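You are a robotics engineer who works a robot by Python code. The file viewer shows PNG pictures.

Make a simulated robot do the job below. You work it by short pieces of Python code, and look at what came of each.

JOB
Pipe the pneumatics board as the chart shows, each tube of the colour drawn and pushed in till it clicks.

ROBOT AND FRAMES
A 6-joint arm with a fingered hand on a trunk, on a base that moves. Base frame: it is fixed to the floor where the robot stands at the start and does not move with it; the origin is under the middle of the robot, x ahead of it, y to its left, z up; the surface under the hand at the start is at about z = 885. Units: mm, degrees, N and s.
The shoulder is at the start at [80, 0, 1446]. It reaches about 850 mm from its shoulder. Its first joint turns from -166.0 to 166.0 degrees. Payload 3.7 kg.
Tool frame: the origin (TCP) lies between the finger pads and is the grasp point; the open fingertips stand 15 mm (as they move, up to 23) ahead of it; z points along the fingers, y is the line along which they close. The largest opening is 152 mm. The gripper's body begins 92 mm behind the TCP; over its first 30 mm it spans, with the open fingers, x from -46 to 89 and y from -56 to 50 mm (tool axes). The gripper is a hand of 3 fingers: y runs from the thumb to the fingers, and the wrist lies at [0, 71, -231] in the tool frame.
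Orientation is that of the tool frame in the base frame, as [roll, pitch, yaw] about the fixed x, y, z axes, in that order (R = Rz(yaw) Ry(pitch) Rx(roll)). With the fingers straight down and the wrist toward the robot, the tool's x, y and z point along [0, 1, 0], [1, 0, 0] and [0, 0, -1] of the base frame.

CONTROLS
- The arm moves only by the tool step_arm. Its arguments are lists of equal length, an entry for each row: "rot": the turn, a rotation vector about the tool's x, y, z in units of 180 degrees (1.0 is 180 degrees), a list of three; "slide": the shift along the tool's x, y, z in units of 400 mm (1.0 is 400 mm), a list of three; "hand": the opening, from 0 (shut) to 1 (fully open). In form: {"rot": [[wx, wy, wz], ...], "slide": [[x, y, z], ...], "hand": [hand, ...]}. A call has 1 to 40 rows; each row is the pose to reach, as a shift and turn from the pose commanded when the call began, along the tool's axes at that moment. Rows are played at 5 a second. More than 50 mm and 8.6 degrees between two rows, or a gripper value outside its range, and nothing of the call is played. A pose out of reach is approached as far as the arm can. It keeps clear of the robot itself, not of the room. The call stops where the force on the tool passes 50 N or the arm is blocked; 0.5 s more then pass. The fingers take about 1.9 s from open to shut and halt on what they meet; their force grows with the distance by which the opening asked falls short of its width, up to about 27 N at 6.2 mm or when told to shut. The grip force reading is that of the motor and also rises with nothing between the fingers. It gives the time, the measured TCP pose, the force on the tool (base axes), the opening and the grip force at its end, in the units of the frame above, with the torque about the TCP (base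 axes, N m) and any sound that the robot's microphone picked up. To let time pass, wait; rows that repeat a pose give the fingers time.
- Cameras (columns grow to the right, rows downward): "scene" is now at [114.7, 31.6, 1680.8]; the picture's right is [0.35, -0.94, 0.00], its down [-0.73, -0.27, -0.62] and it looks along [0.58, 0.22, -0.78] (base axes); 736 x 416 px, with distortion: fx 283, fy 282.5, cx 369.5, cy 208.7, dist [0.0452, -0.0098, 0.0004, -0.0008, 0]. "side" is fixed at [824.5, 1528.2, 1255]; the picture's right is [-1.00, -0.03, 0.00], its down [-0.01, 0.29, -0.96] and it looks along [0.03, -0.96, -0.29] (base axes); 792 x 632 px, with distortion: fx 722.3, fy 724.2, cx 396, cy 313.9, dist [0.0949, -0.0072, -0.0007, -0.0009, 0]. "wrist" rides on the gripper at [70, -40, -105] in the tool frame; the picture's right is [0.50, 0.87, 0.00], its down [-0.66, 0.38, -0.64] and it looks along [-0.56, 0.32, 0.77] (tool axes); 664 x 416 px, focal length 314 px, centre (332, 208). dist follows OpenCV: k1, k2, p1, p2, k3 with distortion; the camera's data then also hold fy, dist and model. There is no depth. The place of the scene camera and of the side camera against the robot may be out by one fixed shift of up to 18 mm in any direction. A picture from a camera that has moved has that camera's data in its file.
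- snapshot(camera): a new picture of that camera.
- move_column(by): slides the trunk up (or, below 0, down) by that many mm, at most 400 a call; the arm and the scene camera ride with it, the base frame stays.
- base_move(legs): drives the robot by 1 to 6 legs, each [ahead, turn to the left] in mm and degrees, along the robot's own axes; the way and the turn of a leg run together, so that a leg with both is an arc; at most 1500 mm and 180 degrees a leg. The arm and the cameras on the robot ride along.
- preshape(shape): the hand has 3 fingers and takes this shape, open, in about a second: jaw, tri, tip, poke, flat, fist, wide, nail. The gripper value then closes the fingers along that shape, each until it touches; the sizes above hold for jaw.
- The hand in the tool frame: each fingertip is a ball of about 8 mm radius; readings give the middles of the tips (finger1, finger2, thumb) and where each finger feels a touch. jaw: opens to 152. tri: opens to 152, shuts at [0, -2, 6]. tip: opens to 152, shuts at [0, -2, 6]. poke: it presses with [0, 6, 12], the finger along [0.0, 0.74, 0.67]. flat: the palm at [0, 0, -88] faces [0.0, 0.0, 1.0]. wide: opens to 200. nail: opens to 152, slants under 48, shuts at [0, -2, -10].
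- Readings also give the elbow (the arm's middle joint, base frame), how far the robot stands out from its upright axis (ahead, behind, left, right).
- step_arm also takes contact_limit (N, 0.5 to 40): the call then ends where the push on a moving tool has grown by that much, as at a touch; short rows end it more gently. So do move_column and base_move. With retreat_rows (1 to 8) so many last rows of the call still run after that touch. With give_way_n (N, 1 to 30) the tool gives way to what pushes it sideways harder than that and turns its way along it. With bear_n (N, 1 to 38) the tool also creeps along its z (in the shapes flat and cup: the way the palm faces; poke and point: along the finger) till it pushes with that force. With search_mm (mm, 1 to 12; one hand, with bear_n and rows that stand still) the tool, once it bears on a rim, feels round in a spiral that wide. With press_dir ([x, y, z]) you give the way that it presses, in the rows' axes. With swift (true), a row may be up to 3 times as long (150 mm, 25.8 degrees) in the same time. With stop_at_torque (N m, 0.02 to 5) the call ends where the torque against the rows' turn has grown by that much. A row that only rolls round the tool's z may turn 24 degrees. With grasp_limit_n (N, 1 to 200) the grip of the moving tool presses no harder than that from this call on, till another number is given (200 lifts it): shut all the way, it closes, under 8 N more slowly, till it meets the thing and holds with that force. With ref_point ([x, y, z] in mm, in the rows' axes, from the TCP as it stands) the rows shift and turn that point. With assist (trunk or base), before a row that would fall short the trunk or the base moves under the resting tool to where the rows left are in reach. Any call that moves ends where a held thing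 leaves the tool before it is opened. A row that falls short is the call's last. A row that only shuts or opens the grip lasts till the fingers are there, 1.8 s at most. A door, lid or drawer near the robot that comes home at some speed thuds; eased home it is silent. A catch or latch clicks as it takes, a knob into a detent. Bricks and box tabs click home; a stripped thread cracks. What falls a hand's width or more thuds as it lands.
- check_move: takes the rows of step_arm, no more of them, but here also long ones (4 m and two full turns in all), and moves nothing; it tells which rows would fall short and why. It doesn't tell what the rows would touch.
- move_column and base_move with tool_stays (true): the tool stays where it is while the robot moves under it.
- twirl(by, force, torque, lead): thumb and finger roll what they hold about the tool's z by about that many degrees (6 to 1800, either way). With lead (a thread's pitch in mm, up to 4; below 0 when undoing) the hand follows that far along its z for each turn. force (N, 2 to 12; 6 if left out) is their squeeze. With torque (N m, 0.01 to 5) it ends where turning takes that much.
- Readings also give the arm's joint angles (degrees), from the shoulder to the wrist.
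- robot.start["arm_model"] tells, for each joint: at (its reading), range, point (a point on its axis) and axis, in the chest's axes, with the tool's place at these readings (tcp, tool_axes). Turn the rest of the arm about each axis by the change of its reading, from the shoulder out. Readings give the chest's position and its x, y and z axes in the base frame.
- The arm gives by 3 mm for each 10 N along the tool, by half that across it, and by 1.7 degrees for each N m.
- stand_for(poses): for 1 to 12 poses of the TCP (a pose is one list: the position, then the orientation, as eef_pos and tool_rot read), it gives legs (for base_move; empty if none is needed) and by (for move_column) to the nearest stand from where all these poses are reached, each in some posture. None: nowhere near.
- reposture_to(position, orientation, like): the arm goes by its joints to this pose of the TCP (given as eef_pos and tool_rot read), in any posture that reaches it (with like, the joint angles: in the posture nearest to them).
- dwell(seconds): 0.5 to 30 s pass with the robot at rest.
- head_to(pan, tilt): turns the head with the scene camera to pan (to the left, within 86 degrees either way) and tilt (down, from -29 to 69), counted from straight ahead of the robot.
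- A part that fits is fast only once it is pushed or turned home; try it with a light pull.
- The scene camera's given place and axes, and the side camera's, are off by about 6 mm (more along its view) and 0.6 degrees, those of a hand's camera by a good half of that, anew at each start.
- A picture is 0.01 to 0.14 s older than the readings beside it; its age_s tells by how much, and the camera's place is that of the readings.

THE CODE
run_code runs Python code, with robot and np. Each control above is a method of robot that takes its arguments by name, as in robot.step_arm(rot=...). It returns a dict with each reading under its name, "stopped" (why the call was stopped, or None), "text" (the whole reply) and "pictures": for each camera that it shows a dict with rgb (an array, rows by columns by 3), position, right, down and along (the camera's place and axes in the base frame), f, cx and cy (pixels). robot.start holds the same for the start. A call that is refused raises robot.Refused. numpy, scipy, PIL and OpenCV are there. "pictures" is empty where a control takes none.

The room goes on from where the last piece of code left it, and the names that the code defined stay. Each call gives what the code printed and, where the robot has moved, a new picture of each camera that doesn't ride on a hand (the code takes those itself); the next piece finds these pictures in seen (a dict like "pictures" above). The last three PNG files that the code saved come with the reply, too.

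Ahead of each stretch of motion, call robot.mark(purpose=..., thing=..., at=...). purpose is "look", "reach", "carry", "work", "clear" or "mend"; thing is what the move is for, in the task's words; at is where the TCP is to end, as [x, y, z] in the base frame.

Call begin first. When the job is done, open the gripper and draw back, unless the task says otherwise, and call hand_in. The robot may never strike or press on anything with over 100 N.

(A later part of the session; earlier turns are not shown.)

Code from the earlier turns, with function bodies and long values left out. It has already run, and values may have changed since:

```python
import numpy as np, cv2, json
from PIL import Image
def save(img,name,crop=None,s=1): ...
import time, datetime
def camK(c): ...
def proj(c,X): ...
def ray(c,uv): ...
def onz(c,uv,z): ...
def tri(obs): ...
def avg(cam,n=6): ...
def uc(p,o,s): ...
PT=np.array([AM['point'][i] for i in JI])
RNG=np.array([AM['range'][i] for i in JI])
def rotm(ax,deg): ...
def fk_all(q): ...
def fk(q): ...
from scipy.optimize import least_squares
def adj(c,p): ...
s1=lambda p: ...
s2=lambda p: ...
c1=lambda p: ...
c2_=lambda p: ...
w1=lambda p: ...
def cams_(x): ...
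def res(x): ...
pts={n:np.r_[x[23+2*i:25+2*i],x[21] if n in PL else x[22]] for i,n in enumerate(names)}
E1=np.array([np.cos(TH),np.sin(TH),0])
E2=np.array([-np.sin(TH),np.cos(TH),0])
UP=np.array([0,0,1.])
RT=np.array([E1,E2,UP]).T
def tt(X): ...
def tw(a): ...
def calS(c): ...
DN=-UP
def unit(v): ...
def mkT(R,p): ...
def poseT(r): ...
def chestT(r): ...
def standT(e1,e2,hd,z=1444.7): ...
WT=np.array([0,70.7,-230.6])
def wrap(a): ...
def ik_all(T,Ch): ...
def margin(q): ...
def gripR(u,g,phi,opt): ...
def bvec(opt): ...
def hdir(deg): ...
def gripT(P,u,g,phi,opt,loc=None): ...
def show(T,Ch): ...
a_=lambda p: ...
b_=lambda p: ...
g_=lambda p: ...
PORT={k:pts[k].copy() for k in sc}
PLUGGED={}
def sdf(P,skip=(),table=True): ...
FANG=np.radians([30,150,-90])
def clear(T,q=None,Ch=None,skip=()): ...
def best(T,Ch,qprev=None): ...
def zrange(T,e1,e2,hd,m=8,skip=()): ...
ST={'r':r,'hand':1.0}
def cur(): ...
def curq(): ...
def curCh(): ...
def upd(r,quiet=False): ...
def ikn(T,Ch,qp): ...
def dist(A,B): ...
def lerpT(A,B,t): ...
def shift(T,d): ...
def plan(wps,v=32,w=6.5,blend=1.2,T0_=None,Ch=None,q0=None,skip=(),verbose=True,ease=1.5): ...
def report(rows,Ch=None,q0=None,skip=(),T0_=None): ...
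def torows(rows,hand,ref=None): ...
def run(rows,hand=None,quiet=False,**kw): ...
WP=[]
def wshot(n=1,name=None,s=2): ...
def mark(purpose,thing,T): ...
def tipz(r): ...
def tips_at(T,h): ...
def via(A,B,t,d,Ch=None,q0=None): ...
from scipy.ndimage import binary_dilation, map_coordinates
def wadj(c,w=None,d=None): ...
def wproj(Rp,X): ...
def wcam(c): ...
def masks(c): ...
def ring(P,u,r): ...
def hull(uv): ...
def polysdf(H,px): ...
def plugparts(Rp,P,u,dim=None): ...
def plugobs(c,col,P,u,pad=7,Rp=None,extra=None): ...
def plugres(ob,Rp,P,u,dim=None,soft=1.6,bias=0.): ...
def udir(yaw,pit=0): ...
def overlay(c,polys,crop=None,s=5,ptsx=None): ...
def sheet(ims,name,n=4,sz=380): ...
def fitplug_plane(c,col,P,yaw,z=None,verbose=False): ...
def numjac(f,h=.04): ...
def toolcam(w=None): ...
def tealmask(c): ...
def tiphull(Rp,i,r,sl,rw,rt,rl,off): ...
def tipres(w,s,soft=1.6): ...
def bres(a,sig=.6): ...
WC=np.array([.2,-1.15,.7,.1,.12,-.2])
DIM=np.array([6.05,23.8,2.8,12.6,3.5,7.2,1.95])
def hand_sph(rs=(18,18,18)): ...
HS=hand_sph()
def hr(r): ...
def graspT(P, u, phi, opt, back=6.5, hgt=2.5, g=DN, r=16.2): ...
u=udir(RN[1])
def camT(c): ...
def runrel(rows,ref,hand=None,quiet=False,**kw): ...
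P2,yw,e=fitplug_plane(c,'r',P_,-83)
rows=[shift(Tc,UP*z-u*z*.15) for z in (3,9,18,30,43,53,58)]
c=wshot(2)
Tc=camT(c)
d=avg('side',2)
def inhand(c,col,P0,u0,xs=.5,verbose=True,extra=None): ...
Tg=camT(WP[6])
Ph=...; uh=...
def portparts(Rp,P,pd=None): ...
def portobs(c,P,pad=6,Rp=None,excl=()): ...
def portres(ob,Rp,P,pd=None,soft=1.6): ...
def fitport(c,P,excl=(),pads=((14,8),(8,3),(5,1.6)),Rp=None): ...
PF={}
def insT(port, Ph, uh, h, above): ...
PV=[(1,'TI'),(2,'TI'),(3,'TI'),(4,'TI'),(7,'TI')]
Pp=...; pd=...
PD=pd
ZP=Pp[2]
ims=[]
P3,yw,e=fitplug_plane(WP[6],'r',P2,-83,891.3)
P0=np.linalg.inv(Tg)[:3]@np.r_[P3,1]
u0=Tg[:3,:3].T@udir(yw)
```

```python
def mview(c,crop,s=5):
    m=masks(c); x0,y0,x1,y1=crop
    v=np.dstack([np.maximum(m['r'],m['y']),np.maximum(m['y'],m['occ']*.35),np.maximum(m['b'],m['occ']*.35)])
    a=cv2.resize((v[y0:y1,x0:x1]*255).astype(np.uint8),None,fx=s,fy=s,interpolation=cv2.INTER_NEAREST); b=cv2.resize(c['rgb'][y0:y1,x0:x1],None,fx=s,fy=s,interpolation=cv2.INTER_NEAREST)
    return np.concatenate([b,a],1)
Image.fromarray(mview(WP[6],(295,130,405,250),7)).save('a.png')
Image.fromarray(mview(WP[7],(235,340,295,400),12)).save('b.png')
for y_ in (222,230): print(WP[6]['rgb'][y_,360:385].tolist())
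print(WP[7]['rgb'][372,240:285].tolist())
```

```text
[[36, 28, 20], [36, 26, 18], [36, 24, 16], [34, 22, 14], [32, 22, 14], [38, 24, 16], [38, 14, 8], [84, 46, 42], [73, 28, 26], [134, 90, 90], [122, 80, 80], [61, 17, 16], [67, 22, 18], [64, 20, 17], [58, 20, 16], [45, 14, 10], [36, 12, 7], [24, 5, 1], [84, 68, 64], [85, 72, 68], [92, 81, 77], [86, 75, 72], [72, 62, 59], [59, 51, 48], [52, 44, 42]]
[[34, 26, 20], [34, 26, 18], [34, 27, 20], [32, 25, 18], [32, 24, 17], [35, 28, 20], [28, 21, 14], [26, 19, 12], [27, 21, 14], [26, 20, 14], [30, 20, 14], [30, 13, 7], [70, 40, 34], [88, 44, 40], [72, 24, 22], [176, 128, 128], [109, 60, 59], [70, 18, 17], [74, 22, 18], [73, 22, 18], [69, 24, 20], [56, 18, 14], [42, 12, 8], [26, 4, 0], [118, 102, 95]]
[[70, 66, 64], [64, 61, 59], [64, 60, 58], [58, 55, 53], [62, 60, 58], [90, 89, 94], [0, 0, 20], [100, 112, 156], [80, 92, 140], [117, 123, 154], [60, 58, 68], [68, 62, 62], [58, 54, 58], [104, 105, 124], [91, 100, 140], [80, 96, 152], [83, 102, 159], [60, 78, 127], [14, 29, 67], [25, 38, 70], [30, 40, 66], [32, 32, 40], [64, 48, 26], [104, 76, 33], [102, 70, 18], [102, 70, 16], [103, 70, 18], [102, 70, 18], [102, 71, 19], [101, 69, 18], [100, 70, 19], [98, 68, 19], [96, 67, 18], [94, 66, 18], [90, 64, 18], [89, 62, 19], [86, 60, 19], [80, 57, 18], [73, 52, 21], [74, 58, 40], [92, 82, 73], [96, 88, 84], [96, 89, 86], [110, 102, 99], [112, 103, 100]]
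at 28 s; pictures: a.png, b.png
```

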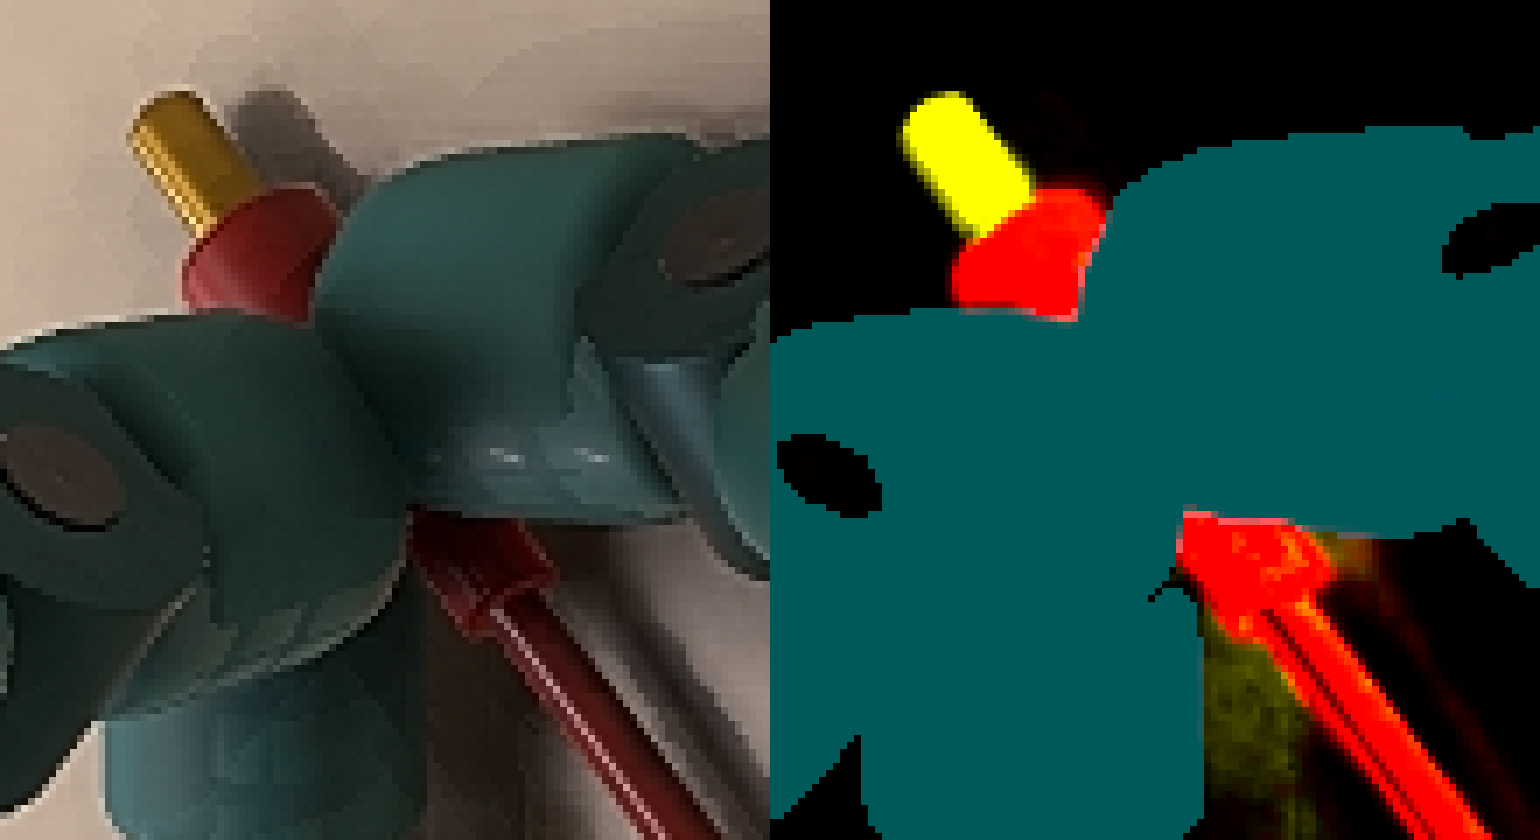

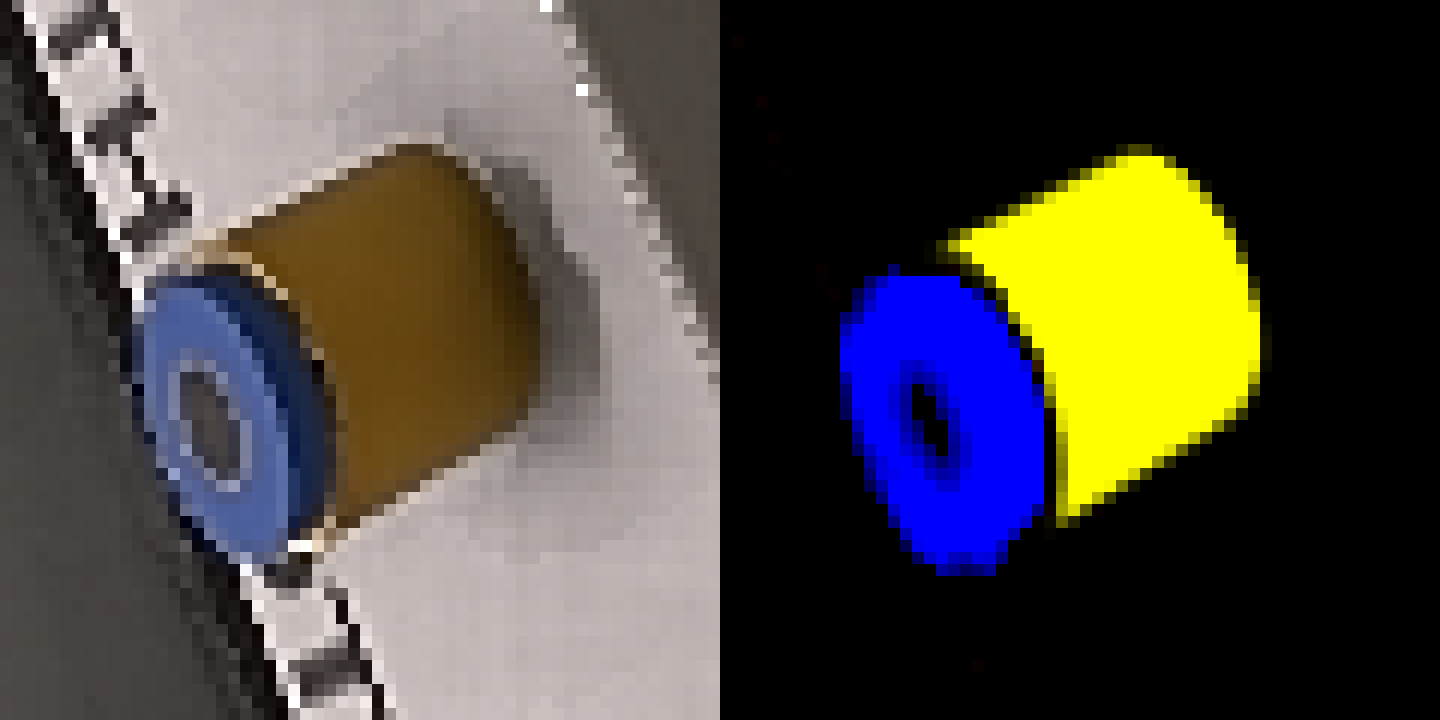

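```python
def masks(c):
    if 'm2' in c: return c['m2']
    im=cv2.GaussianBlur(c['rgb'].astype(np.float32),(0,0),.6); R,G,B=im[...,0],im[...,1],im[...,2]
    sg=lambda v:np.clip(v+.5,0,1)
    red=sg(((R+14)/(G+14)-1.5)/.7)*sg((1.55-(G+14)/(B+14))/.3); blue=sg(((B+10)/(G+10)-1.13)/.35)*(B>R); yel=sg(((G+14)/(B+14)-1.5)/.6)*sg((R/(G+1)-1.05)/.1)
    teal=(G+3>(R+3)*1.12)&(B+3<(G+3)*1.13)
    teal=cv2.morphologyEx(teal.astype(np.uint8),cv2.MORPH_OPEN,np.ones((3,3),np.uint8))>0
    c['m2']=dict(r=red,b=blue,y=yel,occ=binary_dilation(teal,iterations=2),im=cv2.GaussianBlur(c['rgb'].astype(np.float32),(0,0),.5)); return c['m2']
CIRC=np.linspace(0,2*np.pi,28,endpoint=False)
def edges(c,parts,use,hide,rng=2.5,excl=(),step=1.5,thr=9):
    m=masks(c); out=[]; S=np.arange(-rng-1,rng+1.01,.25)
    for i in use:
        H=parts[i]; Hc=np.r_[H,H[:1]]; L=np.r_[0,np.cumsum(np.linalg.norm(np.diff(Hc,axis=0),axis=1))]; s=np.arange(0,L[-1],step)
        at=lambda s:np.c_[np.interp(s%L[-1],L,Hc[:,0]),np.interp(s%L[-1],L,Hc[:,1])]
        p=at(s); t=at(s+.7)-at(s-.7); t/=np.linalg.norm(t,axis=1,keepdims=True)+1e-9; n=np.c_[t[:,1],-t[:,0]]
        k=(p[:,0]>4)&(p[:,0]<659)&(p[:,1]>4)&(p[:,1]<411)
        for j in hide.get(i,()): k&=polysdf(parts[j],p)>1.2
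        for Hx in excl: k&=polysdf(Hx,p)>2.5
        p,t,n=p[k],t[k],n[k]
        if len(p)==0: continue
        k=np.ones(len(p),bool)
        for o_ in (-1,0,1): q=np.round(p+n*o_).astype(int); k&=~m['occ'][q[:,1],q[:,0]]
        p,t,n=p[k],t[k],n[k]
        if len(p)==0: continue
        pr=0
        for a in (-1,0,1):
            Q=p[:,None]+n[:,None]*S[None,:,None]+t[:,None]*a; pr=pr+np.stack([map_coordinates(m['im'][...,ch],[Q[...,1],Q[...,0]],order=1,mode='nearest') for ch in range(3)],-1)/3
        g=np.linalg.norm(pr[:,4:]-pr[:,:-4],axis=2); Sg=S[2:-2]; gw=g*np.exp(-.5*(Sg/(rng*.9))**2); j=np.argmax(gw[:,1:-1],1)+1
        good=[]
        for a_,jj in enumerate(j):
            while 0<jj<len(Sg)-1 and max(g[a_,jj-1],g[a_,jj+1])>g[a_,jj]: jj+=1 if g[a_,jj+1]>g[a_,jj-1] else -1
            if jj<2 or jj>len(Sg)-3 or g[a_,jj]<thr: continue
            w=np.maximum(g[a_,jj-2:jj+3]-g[a_,jj-2:jj+3].min()*.9,1e-6); good.append(p[a_]+n[a_]*(w@Sg[jj-2:jj+3])/w.sum())
        if good: out.append((i,np.array(good)))
    return out
def eres(E,parts): return np.concatenate([polysdf(parts[i],p) for i,p in E]+[np.zeros(0)])
rob=lambda r,s=.5:np.sign(r)*s*np.sqrt(np.log1p((r/s)**2))/.35
PUSE=[0,1,2]; PHIDE={0:[1,2],1:[0],2:[0,3]}
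PD=np.array([8.2,3.5,8.8,15.5,3.4])
def portparts(Rp,P,pd=None):
    rc,hc,rb,hb,rh=PD if pd is None else pd
    f=lambda L:hull(wproj(Rp,np.concatenate([ring(P-UP*s,UP,r) for s,r in L])))
    return [f([(0,rc),(hc,rc)]),f([(hc,rb),(hc+hb,rb)]),f([(0,rh)]),f([(0,rc)]),f([(hc,rb)])]
QUSE=[1,2,3]; QHIDE={1:[0,4]}
def fitport(c,P,excl=(),coarse=True,Rp=None):
    Rp=wadj(c) if Rp is None else Rp; P=np.array(P,float)
    for pad,soft in (((14,8),(7,2.5)) if coarse else ()):
        ob=portobs(c,P,pad,Rp,excl); f=lambda a:portres(ob,Rp,P+[a[0],a[1],0],soft=soft)
        o=least_squares(f,np.zeros(2),jac=numjac(f),max_nfev=20); P=P+[o.x[0],o.x[1],0]
    for rng in (2.5,1.5):
        E=edges(c,portparts(Rp,P),QUSE,QHIDE,rng,excl); f=lambda a:rob(eres(E,portparts(Rp,P+[a[0],a[1],0])))
        o=least_squares(f,np.zeros(2),jac=numjac(f),max_nfev=20); P=P+[o.x[0],o.x[1],0]
    return P,np.sqrt(np.mean(o.fun**2))*.35
# joint fit
POBS=[(0,'b1_r'),(0,'b2_r'),(0,'rN_r'),(1,'b1_r'),(1,'b2_r'),(1,'rN_r'),(2,'b2_r'),(2,'yN_r'),(3,'rN_r'),(3,'yN_r'),(4,'rN_r'),(5,'rN_r'),(7,'yN_r'),(7,'b2_r')]
QOBS=[(1,'TI'),(1,'TO'),(2,'TI'),(2,'S1'),(3,'TI'),(4,'TI'),(7,'TI')]
BA=dict(plug={'b1_r':np.r_[tw([72.2,67.3,0])[:2],-90.2],'b2_r':np.r_[tw([137.8,48,0])[:2],-89.6],'rN_r':np.r_[tw([218.5,72.7,0])[:2],-83],'yN_r':np.r_[tw([269.7,159,0])[:2],-75.1]},zp=891.4,port={k:PF[1 if k=='TO' else 2,k][:2].copy() for k in ('TI','TO','S1')},zq=943.7,d={})
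def bundle(POBS,QOBS,sig=.6,iters=2,dims=True):
    global WC,DIM,PD
    pn=sorted({n for i,n in POBS}); qn=sorted({n for i,n in QOBS}); im=sorted({i for i,n in POBS+QOBS}); SD=np.array([sig]*3+[sig/8]*3)
    for it in range(iters):
        EP={};EQ={}
        for i,n in POBS:
            p=BA['plug'][n]; P_,yw,_=fitplug_plane(WP[i],n[0],np.r_[p[:2],BA['zp']],p[2]); Rp=wadj(WP[i]); EP[i,n]=edges(WP[i],plugparts(Rp,P_,udir(yw)),PUSE,PHIDE,2.)
        for i,n in QOBS:
            P_,_=fitport(WP[i],np.r_[BA['port'][n],BA['zq']]); EQ[i,n]=edges(WP[i],portparts(wadj(WP[i]),P_),QUSE,QHIDE,1.8)
        o1=20;o2=o1+3*len(pn);o3=o2+2*len(qn);N=o3+6*len(im); W0_=WC.copy()
        def f(a,rb=True):
            w=W0_+a[:6]*[1,1,1,.3,.3,.3]; dim=DIM+np.r_[a[6:12],0]; pd=PD+a[12:17]; g=rob if rb else (lambda r:r/.35)
            Rp={i:wadj(WP[i],w,a[o3+6*j:o3+6*j+6]*SD) for j,i in enumerate(im)}
            out=[(w-WPRI)/WSIG,a[6:17]*(.3 if dims else 30),[(BA['zp']+a[17]-891.2)/.5],a[19:20],a[o3:]]
            for (i,n),E in EP.items():
                j=o1+3*pn.index(n); p=BA['plug'][n]+a[j:j+3]; out.append(g(eres(E,plugparts(Rp[i],np.r_[p[:2],BA['zp']+a[17]],udir(p[2]),dim)))*.4)
            for (i,n),E in EQ.items():
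                j=o2+2*qn.index(n); out.append(g(eres(E,portparts(Rp[i],np.r_[BA['port'][n]+a[j:j+2],BA['zq']+a[18]],pd)))*.4)
            return np.concatenate(out)
        o=least_squares(lambda a:f(a,False),np.zeros(N),jac=numjac(lambda a:f(a,False)),max_nfev=4)
        o=least_squares(f,o.x,jac=numjac(f,.02),max_nfev=8); a=o.x
        WC=W0_+a[:6]*[1,1,1,.3,.3,.3]; DIM=DIM+np.r_[a[6:12],0]; PD=PD+a[12:17]; BA['zp']+=a[17]; BA['zq']+=a[18]
        for j,n in enumerate(pn): BA['plug'][n]=BA['plug'][n]+a[o1+3*j:o1+3*j+3]
        for j,n in enumerate(qn): BA['port'][n]=BA['port'][n]+a[o2+2*j:o2+2*j+2]
        for j,i in enumerate(im): BA['d'][i]=a[o3+6*j:o3+6*j+6]*SD
        print('cost %.0f n %d'%(o.cost,len(o.fun)),'WC',np.round(WC,2).tolist(),'DIM',np.round(DIM,2).tolist(),'PD',np.round(PD,2).tolist(),'zp %.1f zq %.1f'%(BA['zp'],BA['zq']))
    print({n:tt(np.r_[BA['port'][n],0])[:2].round(1).tolist() for n in qn}); print({i:np.round(BA['d'][i],2).tolist() for i in im})
    return EP,EQ
WPRI=np.array([.3,-1.,1.,.1,.1,-.2]); WSIG=np.array([.8,.8,1.2,.25,.25,.15])
t0=time.time(); EP,EQ=bundle(POBS,QOBS); print(time.time()-t0)
ims=[]
for (i,n) in [(3,'yN_r'),(4,'rN_r'),(5,'rN_r'),(7,'b2_r')]:
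    p=BA['plug'][n]; ims.append(overlay(WP[i],plugparts(wadj(WP[i],None,BA['d'][i]),np.r_[p[:2],BA['zp']],udir(p[2]))[:3],s=8))
for (i,n) in [(1,'TI'),(2,'TI'),(3,'TI'),(7,'TI')]: ims.append(overlay(WP[i],portparts(wadj(WP[i],None,BA['d'][i]),np.r_[BA['port'][n],BA['zq']])[:4],s=8))
sheet(ims,'a.png')
```

```text
cost 80 n 1651 WC [0.67, -1.55, 1.49, 0.27, 0.21, -0.15] DIM [5.92, 23.43, 2.77, 12.91, 3.43, 7.17, 1.95] PD [8.57, 3.01, 9.29, 15.01, 3.03] zp 891.3 zq 943.1
cost 83 n 1660 WC [0.54, -1.51, 1.44, 0.25, 0.18, -0.16] DIM [5.92, 23.36, 2.77, 12.94, 3.41, 7.32, 1.95] PD [8.57, 3.0, 9.28, 15.0, 3.02] zp 891.3 zq 943.3
{'S1': [516.1, 114.7], 'TI': [382.6, 130.1], 'TO': [382.6, 179.8]}
{0: [-0.36, 0.86, 0.39, 0.0, -0.02, -0.0], 1: [0.05, -0.39, -0.64, -0.05, -0.04, -0.01], 2: [-0.28, 0.02, -0.05, -0.02, -0.01, -0.0], 3: [-0.13, -0.03, 0.71, 0.03, 0.05, -0.02], 4: [0.11, 0.19, 0.12, -0.02, 0.01, -0.02], 5: [0.19, -0.59, -0.25, -0.03, 0.0, -0.02], 7: [1.06, 0.37, -0.07, 0.07, -0.01, 0.07]}
100.84424066543579
at 28 s; pictures: a.png
```

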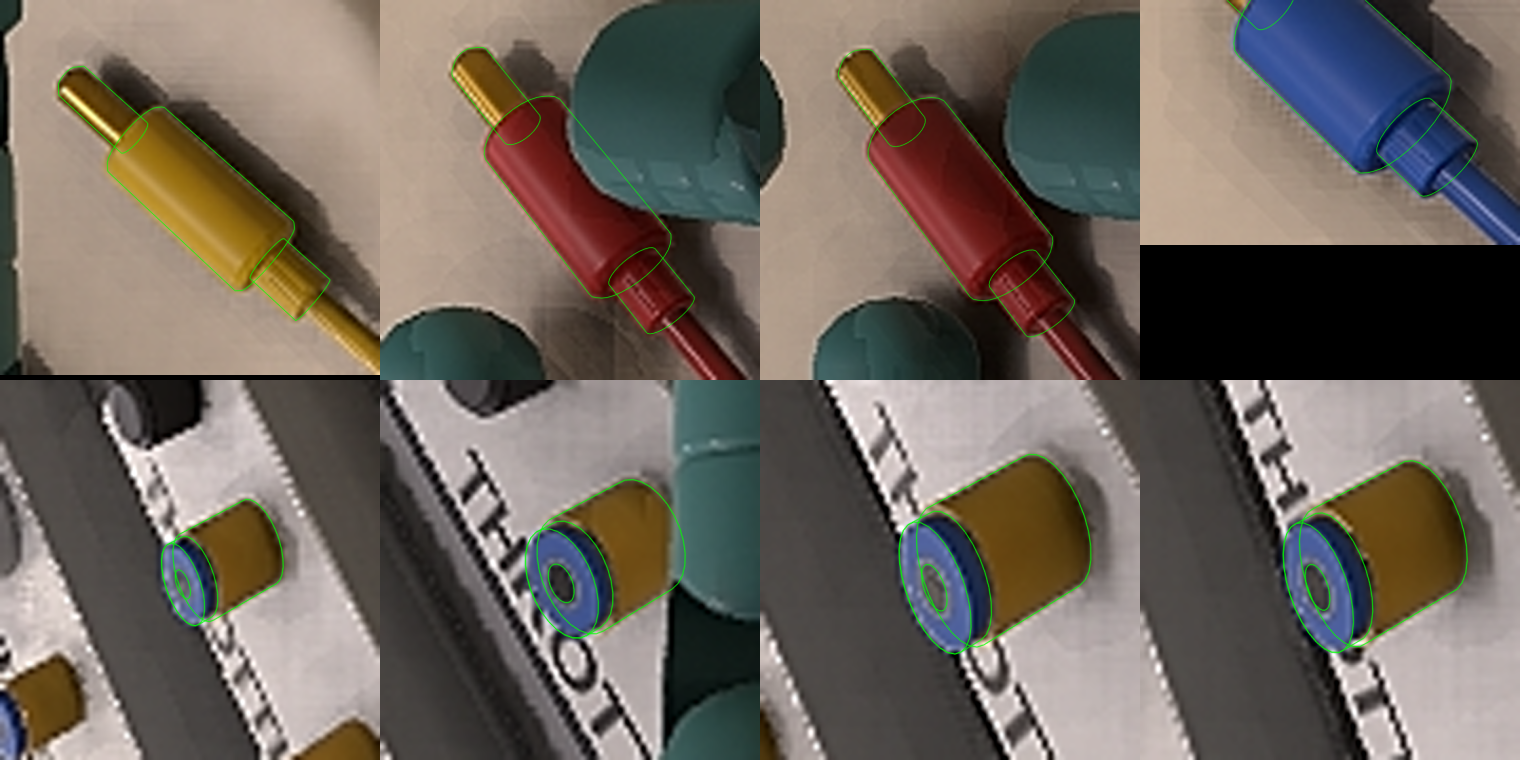

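```python
DIM=np.array([5.93,23.5,2.78,12.9,3.42,7.3,1.95]); TIPL=DIM[1]/2+DIM[3]; ZP=943.3; ZA=891.3; ZT=885.3
def plugparts(Rp,P,u,dim=None):
    rs,Ls,rt,Lt,rr,Lr,rb=DIM if dim is None else dim; h=Ls/2
    f=lambda L:hull(wproj(Rp,np.concatenate([ring(P+u*s,u,r) for s,r in L])))
    return [f([(-h,rs-.5),(-h+.5,rs),(h-.5,rs),(h,rs-.5)]),f([(h,rt),(h+Lt-1,rt),(h+Lt,rt-1)]),f([(-h,rr),(-h-Lr,rr)]),f([(-h-Lr,rb),(-h-Lr-8,rb)])]
def edgefit(c,Rp,P,u,prior,excl=(),rngs=(2.5,1.6)):
    """5-dof edge fit; prior(P,u) gives residuals"""
    for rng in rngs:
        E=edges(c,plugparts(Rp,P,u),PUSE,PHIDE,rng,excl); a1=unit(np.cross(u,[.2,.5,.3])); a2=np.cross(u,a1)
        g=lambda a:(P+a[:3],unit(u+a1*a[3]*.05+a2*a[4]*.05))
        f=lambda a:np.r_[rob(eres(E,plugparts(Rp,*g(a))),.4)*.6,prior(*g(a))]
        o=least_squares(f,np.zeros(5),jac=numjac(f,.02),max_nfev=25); P,u=g(o.x)
    r=eres(E,plugparts(Rp,P,u)); cov=np.linalg.pinv(o.jac.T@o.jac)
    return P,u,np.median(np.abs(r)),len(r),np.sqrt(np.diag(cov))*[1,1,1,2.86,2.86]
def maskfit(c,Rp,col,P,u,prior,pads=((14,8),(7,2.5))):
    for pad,soft in pads:
        ob=plugobs(c,col,P,u,pad,Rp); a1=unit(np.cross(u,[.2,.5,.3])); a2=np.cross(u,a1)
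        g=lambda a:(P+a[:3],unit(u+a1*a[3]*.05+a2*a[4]*.05)); f=lambda a:np.r_[plugres(ob,Rp,*g(a),soft=soft)*.4,prior(*g(a))]
        o=least_squares(f,np.zeros(5),jac=numjac(f),max_nfev=20); P,u=g(o.x)
    return P,u
def ontable(c,col,P,u,z=None,sz=.4,sp=.01):
    z=ZA if z is None else z; Rp=wadj(c); pr=lambda P,u:np.r_[(P[2]-z)/sz,u[2]/sp]
    P,u=maskfit(c,Rp,col,np.r_[P[:2],z],u,lambda P,u:pr(P,u)*3); P,u,e,n,sd_=edgefit(c,Rp,P,u,pr)
    print('plug at',tt(P),'yaw %.1f pitch %.1f err %.2f n %d'%(yawof(u),-np.degrees(np.arcsin(u[2])),e,n)); return P,u
def yawof(u): return np.degrees(np.arctan2(u@E2,u@E1))
def inhand(c,col,P0,u0,opt='F',slide=2.,pitch=5.,lat=.4,yaw=1.5,excl=(),coarse=True):
    Rp=toolcam(); s=unit(np.cross(u0,[0,0,1.])); g=np.cross(s,u0); K0=P0-u0*3
    def pr(P,u):
        d=(P-u*3)-K0; return np.r_[d@s/lat,d@g/.6,d@u0/slide,np.degrees(u@s)/yaw,np.degrees(u@g)/pitch]
    P,u=maskfit(c,Rp,col,P0,u0,pr) if coarse else (P0,u0)
    P,u,e,n,sd_=edgefit(c,Rp,P,u,pr,excl)
    print('in hand P',P,'u',np.round(u,3).tolist(),'phi %.1f'%np.degrees(np.arccos(u[2])),'tip',P+u*TIPL,'err %.2f n %d'%(e,n),sd_); return P,u
P3,u3=ontable(WP[6],'r',P2,udir(-83))
Rt,pt=toolcam(); Rw,pw=wadj(WP[6]); P0=Rt.T@(Rw@(P3-pw))+pt; u0=Rt.T@Rw@u3; print(P0,np.round(u0,3).tolist())
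Ph,uh=inhand(WP[6],'r',P0,u0,lat=2,yaw=10,pitch=30); Ph,uh=inhand(WP[7],'r',P0,u0,lat=2,yaw=10,pitch=30); Ph,uh=inhand(WP[7],'r',P0,u0)
sheet([overlay(WP[6],plugparts(toolcam(),P0,u0),s=8),overlay(WP[7],plugparts(toolcam(),Ph,uh),s=8)],'a.png',2,700)
dP=np.mean([np.r_[BA['port'][k],0]-np.r_[pts[k][:2],0] for k in ('TI','TO','S1')],0); print(dP)
for k in PORT: PORT[k]=np.r_[(pts[k]+dP)[:2],ZP]
def insT(port,Ph,uh,h,above):
    g=unit(np.array([0,0,1.])-uh*uh[2]); A=np.array([uh,g,np.cross(uh,g)]).T; hv=hdir(h); B=np.array([DN,hv,np.cross(DN,hv)]).T
    R=B@A.T; return mkT(R,port+UP*above-R@(Ph+uh*TIPL))
H=insT(PORT['TO'],Ph,uh,50,14)
rows=plan([(shift(H,UP*25),'J'),H],skip=('TO',))
print([tt(T[:3]@np.r_[Ph+uh*TIPL,1]).round().tolist() for T in rows])
```

```text
plug at [218.   72.4 891.3] yaw -85.0 pitch 0.1 err 0.26 n 57
[ 1.3  5.9 12.3] [0.032, -0.61, 0.791]
in hand P [ 1.4  5.9 12.2] u [0.03, -0.606, 0.795] phi 37.3 tip [ 2.2 -9.1 31.8] err 0.21 n 59 [0.3 0.2 0.5 0.7 0.5]
in hand P [ 1.1  5.8 12.5] u [0.023, -0.635, 0.772] phi 39.5 tip [ 1.7 -9.9 31.5] err 0.36 n 58 [0.3 0.2 0.5 0.7 0.6]
in hand P [ 1.2  5.7 12.4] u [0.024, -0.635, 0.772] phi 39.4 tip [ 1.8 -9.9 31.4] err 0.37 n 58 [0.2 0.2 0.4 0.6 0.5]
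[-3.7  0.5  0. ]
rows 19 min margin 11@15 min clear 24@12 max dq 6 max step [22.6  7.1] end q [  -2   49   52   -1 -100  -61]
[[220.0, 57.0, 949.0], [223.0, 57.0, 942.0], [228.0, 59.0, 929.0], [234.0, 63.0, 916.0], [241.0, 69.0, 905.0], [249.0, 76.0, 896.0], [258.0, 85.0, 890.0], [267.0, 95.0, 886.0], [278.0, 105.0, 885.0], [291.0, 117.0, 888.0], [304.0, 128.0, 893.0], [317.0, 139.0, 901.0], [331.0, 149.0, 912.0], [345.0, 159.0, 927.0], [359.0, 168.0, 945.0], [373.0, 175.0, 964.0], [381.0, 179.0, 968.0], [383.0, 180.0, 960.0], [383.0, 180.0, 957.0]]
at 28 s; pictures: a.png
```

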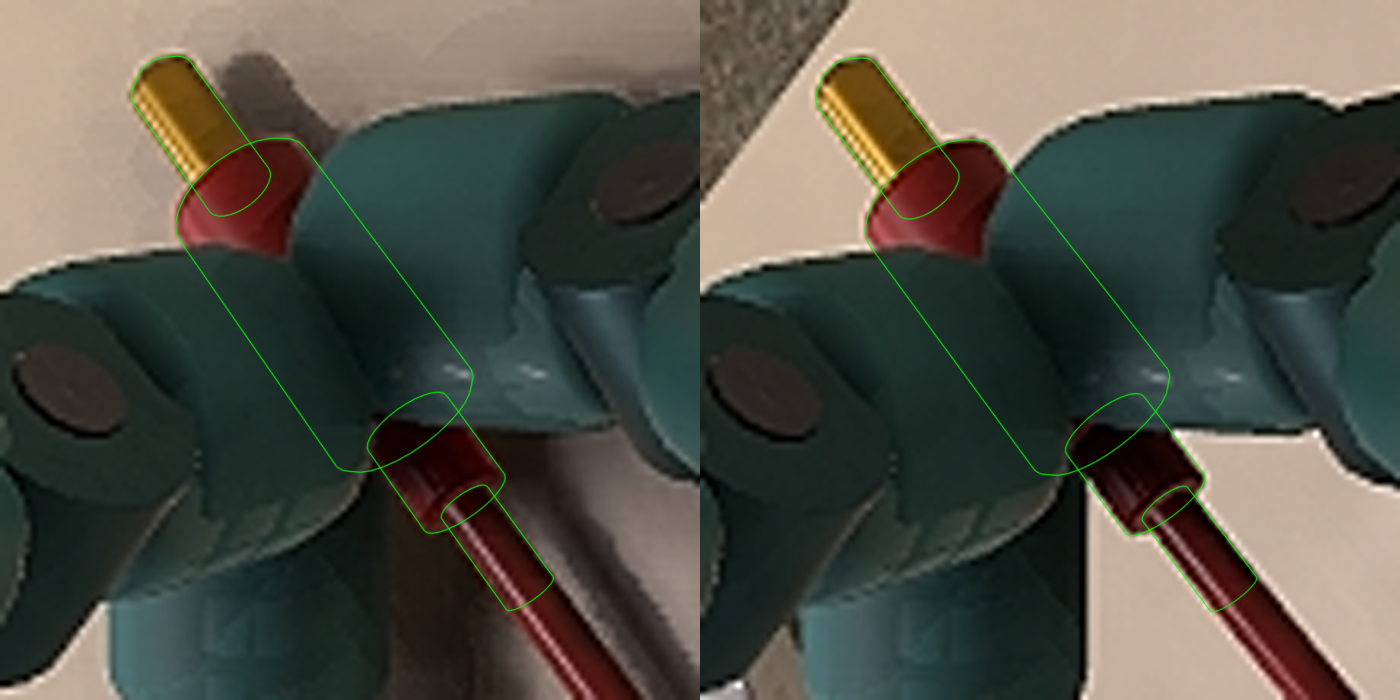

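```python
from scipy.interpolate import BSpline
BOX=[(0,740,0,1075,800,885.3),(322,705,8,612,883,895.5),(616,687,463,579,883,925.3),(617,687,166,411,883,925.3),(616,686,29,132,883,925.3),(495,567,451,601,883,925.3),(464,584,216,417,883,925.3),(494,566,31,182,883,925.3),(360,430,252,483,883,925.3),(360,430,72,202,883,925.3),(371,395,296,438,883,939),(372,395,483,562,900,925)]
CYL=[(634,62,17,963),(517,61,17,943),(520,574,17,943),(640,548,23,941),(382,90,9,940)]
BLO=np.array([b[0::2] for b in BOX],float); BHI=np.array([b[1::2] for b in BOX],float)
TUBES={}   # name -> points (base frame) of tubes to keep off
def sdf(P,skip=()):
    A=tt(P); q=np.maximum(BLO[None]-A[:,None],A[:,None]-BHI[None]); d=(np.linalg.norm(np.maximum(q,0),axis=2)+np.minimum(q.max(2),0)).min(1)
    cy=list(CYL)
    for k,p in PORT.items():
        if k in skip: continue
        a=tt(p); cy.append((a[0],a[1],9.3,ZP))
        if k in PLUGGED: cy.append((a[0],a[1],6,ZP+36))
    cy=np.array(cy); q=np.stack([np.hypot(A[:,None,0]-cy[:,0],A[:,None,1]-cy[:,1])-cy[:,2],A[:,None,2]-cy[:,3]],-1); d=np.minimum(d,(np.linalg.norm(np.maximum(q,0),axis=2)+np.minimum(q.max(2),0)).min(1))
    n=unit([265,0,150]); q=np.c_[(A-[256,0,883])@n,575-A[:,1],A[:,1]-998,A[:,2]-1150,60-A[:,0]]
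    return np.minimum(d,np.linalg.norm(np.maximum(q,0),axis=1)+np.minimum(q.max(1),0))
def spheres(T,q=None,Ch=None,extra=None):
    S=HS if extra is None else np.r_[HS,extra]; P=S[:,:3]@T[:3,:3].T+T[:3,3]; R=S[:,3]
    if q is not None:
        el=(Ch@fk_all(q)[1]@np.r_[PT[2],1])[:3]; w=T[:3,:3]@WT+T[:3,3]
        P=np.r_[P,[el+(w-el)*t for t in (0,.25,.5,.75)]]; R=np.r_[R,[65,55,45,42]]
    return P,R
def tubed(P,R,ign=()):
    L=[v for k,v in TUBES.items() if k not in ign]
    if not L: return np.full(len(P),500.)
    Q=np.concatenate(L); return np.sqrt(((P[:,None]-Q[None])**2).sum(2)).min(1)-R-2
def tipS(r=18): return np.array([[r*np.cos(a),r*np.sin(a),5,9.5] for a in FANG])
def heldS(Ph,uh): return np.r_[tipS(13),[np.r_[Ph+uh*s,r] for s,r in ((22,3),(8,6),(-8,6))]]
def optpath(B,extra,A=None,cmin=30,dA=None,dB=None,Ch=None,q0=None,qb=None,skip=(),ign=(),vias=(),ctube=12,nc=4,wt=.6,zmin=None):
    """smooth joint path A->B; dA/dB: wanted TCP direction when leaving / arriving"""
    A=cur() if A is None else A; Ch=curCh() if Ch is None else Ch; qa=ikn(A,Ch,curq() if q0 is None else q0); qb=ikn(B,Ch,qa if qb is None else qb); assert qb is not None,'unreachable'
    n=nc+2; kn=np.r_[[0]*3,np.linspace(0,1,n-2),[1]*3]; ts=np.linspace(0,1,23); Bm=BSpline.design_matrix(ts,kn,3).toarray()
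    gr=np.array([kn[i+1:i+4].mean() for i in range(n)]); C0=qa+(qb-qa)*gr[:,None]
    Ea=np.linalg.inv(Ch@fk(qa))@A; Eb=np.linalg.inv(Ch@fk(qb))@B
    def cl(T,q):
        P,R=spheres(T,q,Ch,extra); return sdf(P,skip)-R,tubed(P,R,ign)
    ca,ta=cl(A,qa); cb,tb=cl(B,qb); ma=min(margin(qa),7); mb=min(margin(qb),7)
    def f(a):
        C=C0.copy(); C[1:-1]+=a.reshape(nc,6); Q=Bm@C; Ts=[Ch@fk(q)@lerpT(Ea,Eb,t) for q,t in zip(Q,ts)]; P=np.array([T[:3,3] for T in Ts]); out=[np.diff(P,axis=0).ravel()*.25,np.diff(P,2,axis=0).ravel()*.8,np.diff(Q,axis=0).ravel()*.5,np.diff(Q,2,axis=0).ravel()*2]
        for q,T,t,p in zip(Q[1:-1],Ts[1:-1],ts[1:-1],P[1:-1]):
            c_,t_=cl(T,q); da=np.linalg.norm(p-P[0])*.5+t*40; db=np.linalg.norm(p-P[-1])*.5+(1-t)*40
            need=np.minimum(cmin,np.minimum(ca+da,cb+db)); needt=np.minimum(ctube,np.minimum(ta+da*.5,tb+db*.5))
            m=np.minimum(q-RNG[:,0],RNG[:,1]-q); m[2]=min(m[2],q[2]-20)
            out+=[np.maximum(need-c_,0)*1.5,np.maximum(needt-t_,0)*wt,np.maximum(min(7,ma+t*30,mb+(1-t)*30)-m,0)*8,[max(min(14,abs(qa[4]),abs(qb[4]))-abs(q[4]),0)*2 if qa[4]*qb[4]>0 else 0]]
        if dA is not None: v=P[2]-P[0]; out.append((v-unit(dA)*max(v@unit(dA),8))*1.5)
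        if dB is not None: v=P[-1]-P[-3]; out.append((v-unit(dB)*max(v@unit(dB),8))*1.5)
        for t,p in vias: out.append((P[int(round(t*22))]-p)*1.)
        return np.concatenate(out)
    o=least_squares(f,np.zeros(nc*6),jac=numjac(f,.05),max_nfev=14); C=C0.copy(); C[1:-1]+=o.x.reshape(nc,6)
    t2=np.linspace(0,1,13)[1:]; Q=BSpline.design_matrix(t2,kn,3).toarray()@C
    return [(Ch@fk(q)@lerpT(Ea,Eb,t),'J') for q,t in zip(Q,t2)]
def rep2(rows,extra,skip=(),ign=(),Ch=None):
    cs=[];tb=[]
    for T in rows:
        P,R=spheres(T,extra=extra); cs.append((sdf(P,skip)-R).min()); tb.append(tubed(P,R,ign).min())
    print(' path',[tt(T[:3,3]).round().astype(int).tolist() for T in rows[::max(1,len(rows)//7)]]); print(' clear',np.round(cs).astype(int).tolist())
    if min(tb)<60: print(' tubes',np.round(tb).astype(int).tolist())
    return min(cs)
def go(rows,hand=None,**kw):
    hand=ST['hand'] if hand is None else hand
    ck=robot.check_move(**torows(rows[:40],hand if np.isscalar(hand) else hand[:40]))['text']
    if 'would fall short' in ck: print('NOT RUN:',ck); return None
    return run(rows,hand,**kw)
t0=time.time(); X_=heldS(Ph,uh); wps=optpath(H,X_,dB=DN,skip=('TO',)); rows=plan(wps,skip=('TO',),blend=.8); mc=rep2(rows,X_,('TO',)); print(time.time()-t0)
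if mc>8:
    r=go(rows,0); c=wshot(2,'a.png'); d=avg('side',2); save(d['rgb'],'b.png',(360,130,600,320),5)
```

```text
rows 17 min margin 10@9 min clear 30@16 max dq 7 max step [17.7  7.1] end q [  -2   49   52   -1 -100  -61]
 path [[221, 88, 961], [249, 100, 955], [277, 112, 951], [304, 127, 958], [328, 143, 973], [351, 157, 988], [368, 166, 995], [376, 170, 991], [376, 170, 988]]
 clear [58, 54, 49, 44, 41, 40, 37, 37, 34, 30, 29, 31, 34, 36, 34, 31, 30]
7.436646938323975
t 33.5 stop: None | tbl [377.1 170.  987.4] F [-0.1 -0.3  0.3] open 17.2 grip 27.0 q [  -2   49   53   -1 -100  -62] zc 1392.9
    fingertips: [[10.0, 6.2, 3.3], [-10.0, 7.2, 3.2], [-0.2, 0.0, -2.7]]
    touch: [[5.9, 8.2, 10.2], [-4.9, 7.8, 9.7], -]
    joints allow a turn about the tool's z of: [30.0, -110.0]
wrist picture 8
at 34 s; pictures: scene, side, a.png, b.png
```

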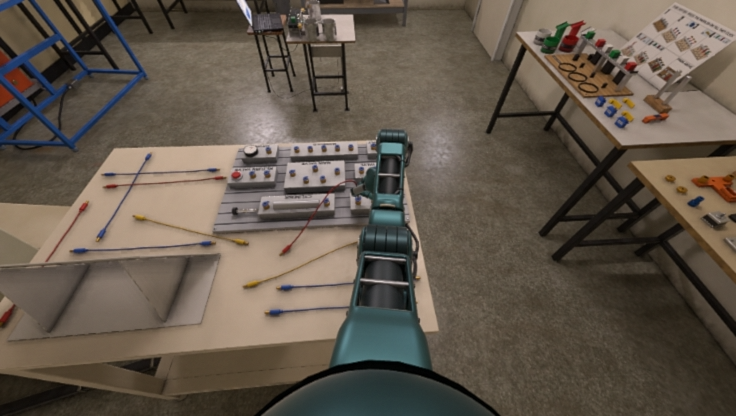

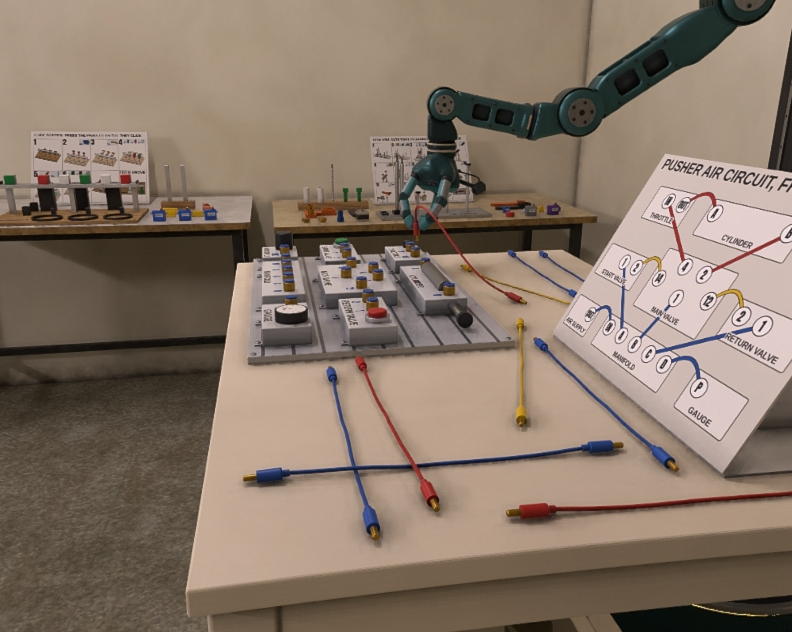

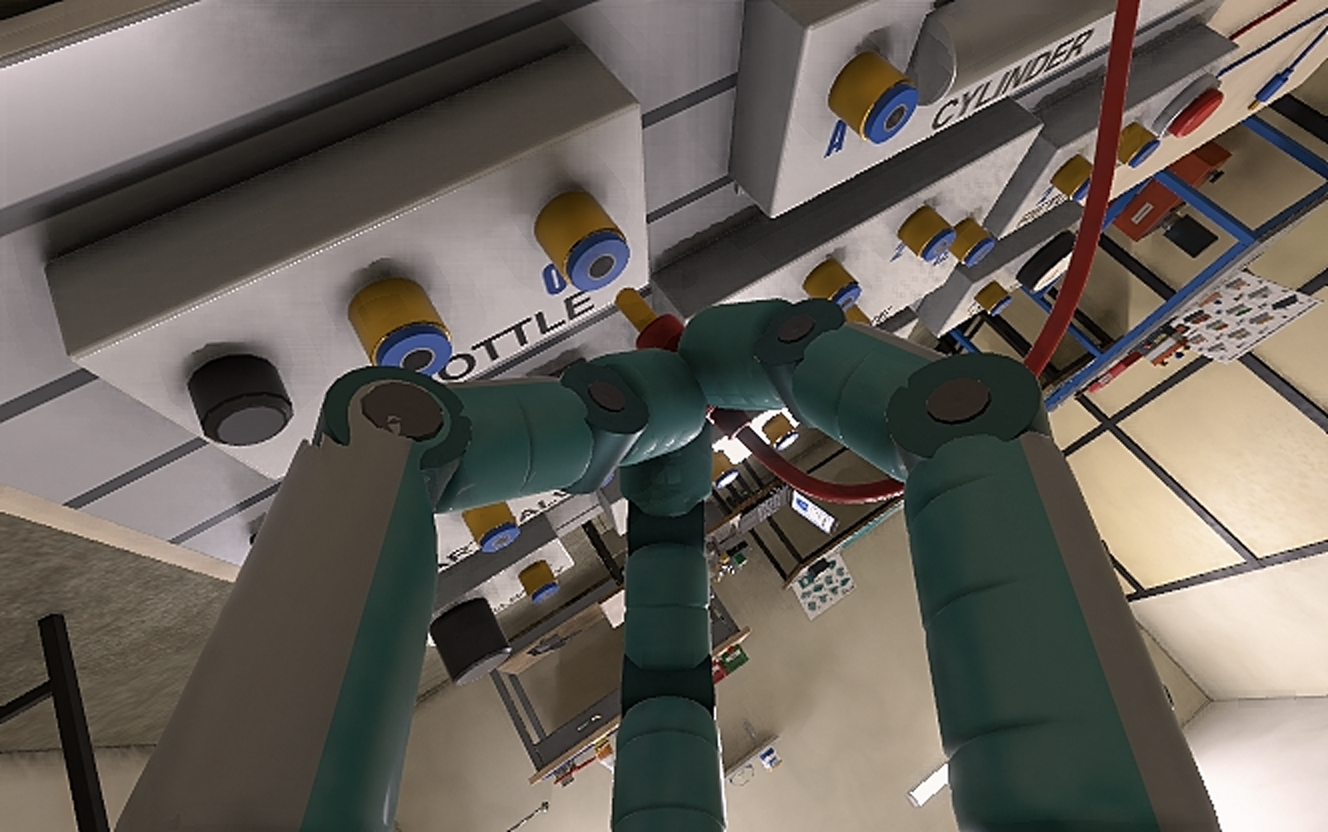

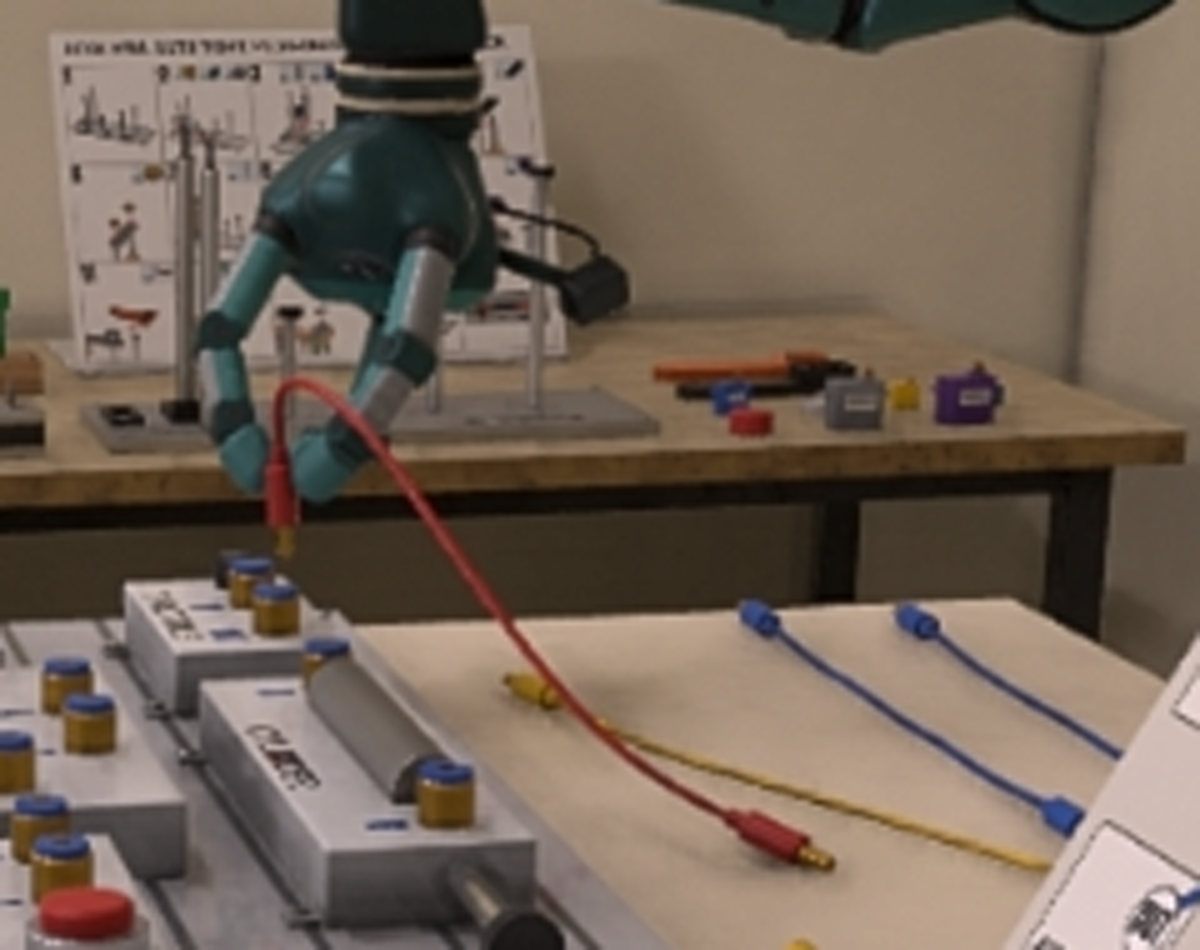

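```python
Ph,uh=inhand(c,'r',Ph,uh,pitch=10,yaw=3)
ex=plugparts(toolcam(),Ph,uh); ims=[overlay(c,ex,s=8)]
def fitport3(c,P,excl=()):
    Rp=wadj(c); P=np.array(P,float)
    for rng in (2.,1.5):
        E=edges(c,portparts(Rp,P),QUSE,QHIDE,rng,excl); f=lambda a:rob(eres(E,portparts(Rp,P+a)))
        o=least_squares(f,np.zeros(3),jac=numjac(f,.02),max_nfev=20); P=P+o.x
    return P
for k in ('TO','TI','CA','M2','S2','SUP'):
    P_,e=fitport(c,PORT[k],ex); print(k,tt(PORT[k]),tt(P_),round(e,2),'free z',tt(fitport3(c,P_,ex))); ims.append(overlay(c,portparts(wadj(c),P_)[:4],s=8)); PF[8,k]=P_
sheet(ims,'a.png')
def t2w(c,P,u=None):
    Rt,pt=toolcam(); Rw,pw=wadj(c); M=Rw.T@Rt; return (M@(P-pt)+pw) if u is None else (M@(P-pt)+pw,M@u)
tip,uw=t2w(c,Ph+uh*TIPL,uh); print('tip',tt(tip),'u',np.round(uw@RT,3).tolist())
```

```text
in hand P [ 0.9  5.4 12.6] u [0.003, -0.704, 0.71] phi 44.8 tip [  1.  -12.   30.1] err 0.15 n 60 [0.2 0.2 0.4 0.7 0.6]
TO [382.8 180.1 943.3] [385.8 177.8 943.3] 0.33 free z [385.2 177.6 943.9]
TI [382.4 129.8 943.3] [386.  127.9 943.3] 0.33 free z [384.5 128.  944.6]
CA [383.1 277.1 943.3] [385.6 275.  943.3] 0.32 free z [386.6 276.  942.5]
M2 [483.  346.6 943.3] [484.  343.1 943.3] 0.23 free z [486.3 345.2 942.2]
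S2 [516.8 161.3 943.3] [520.4 159.  943.3] 0.05 free z [517.5 158.8 944.4]
SUP [636.2 111.6 943.3] [640.4 108.7 943.3] 0.3 free z [635.9 109.  944.6]
tip [381.4 176.5 956.7] u [-0.04, -0.088, -0.995]
at 34 s; pictures: a.png
```

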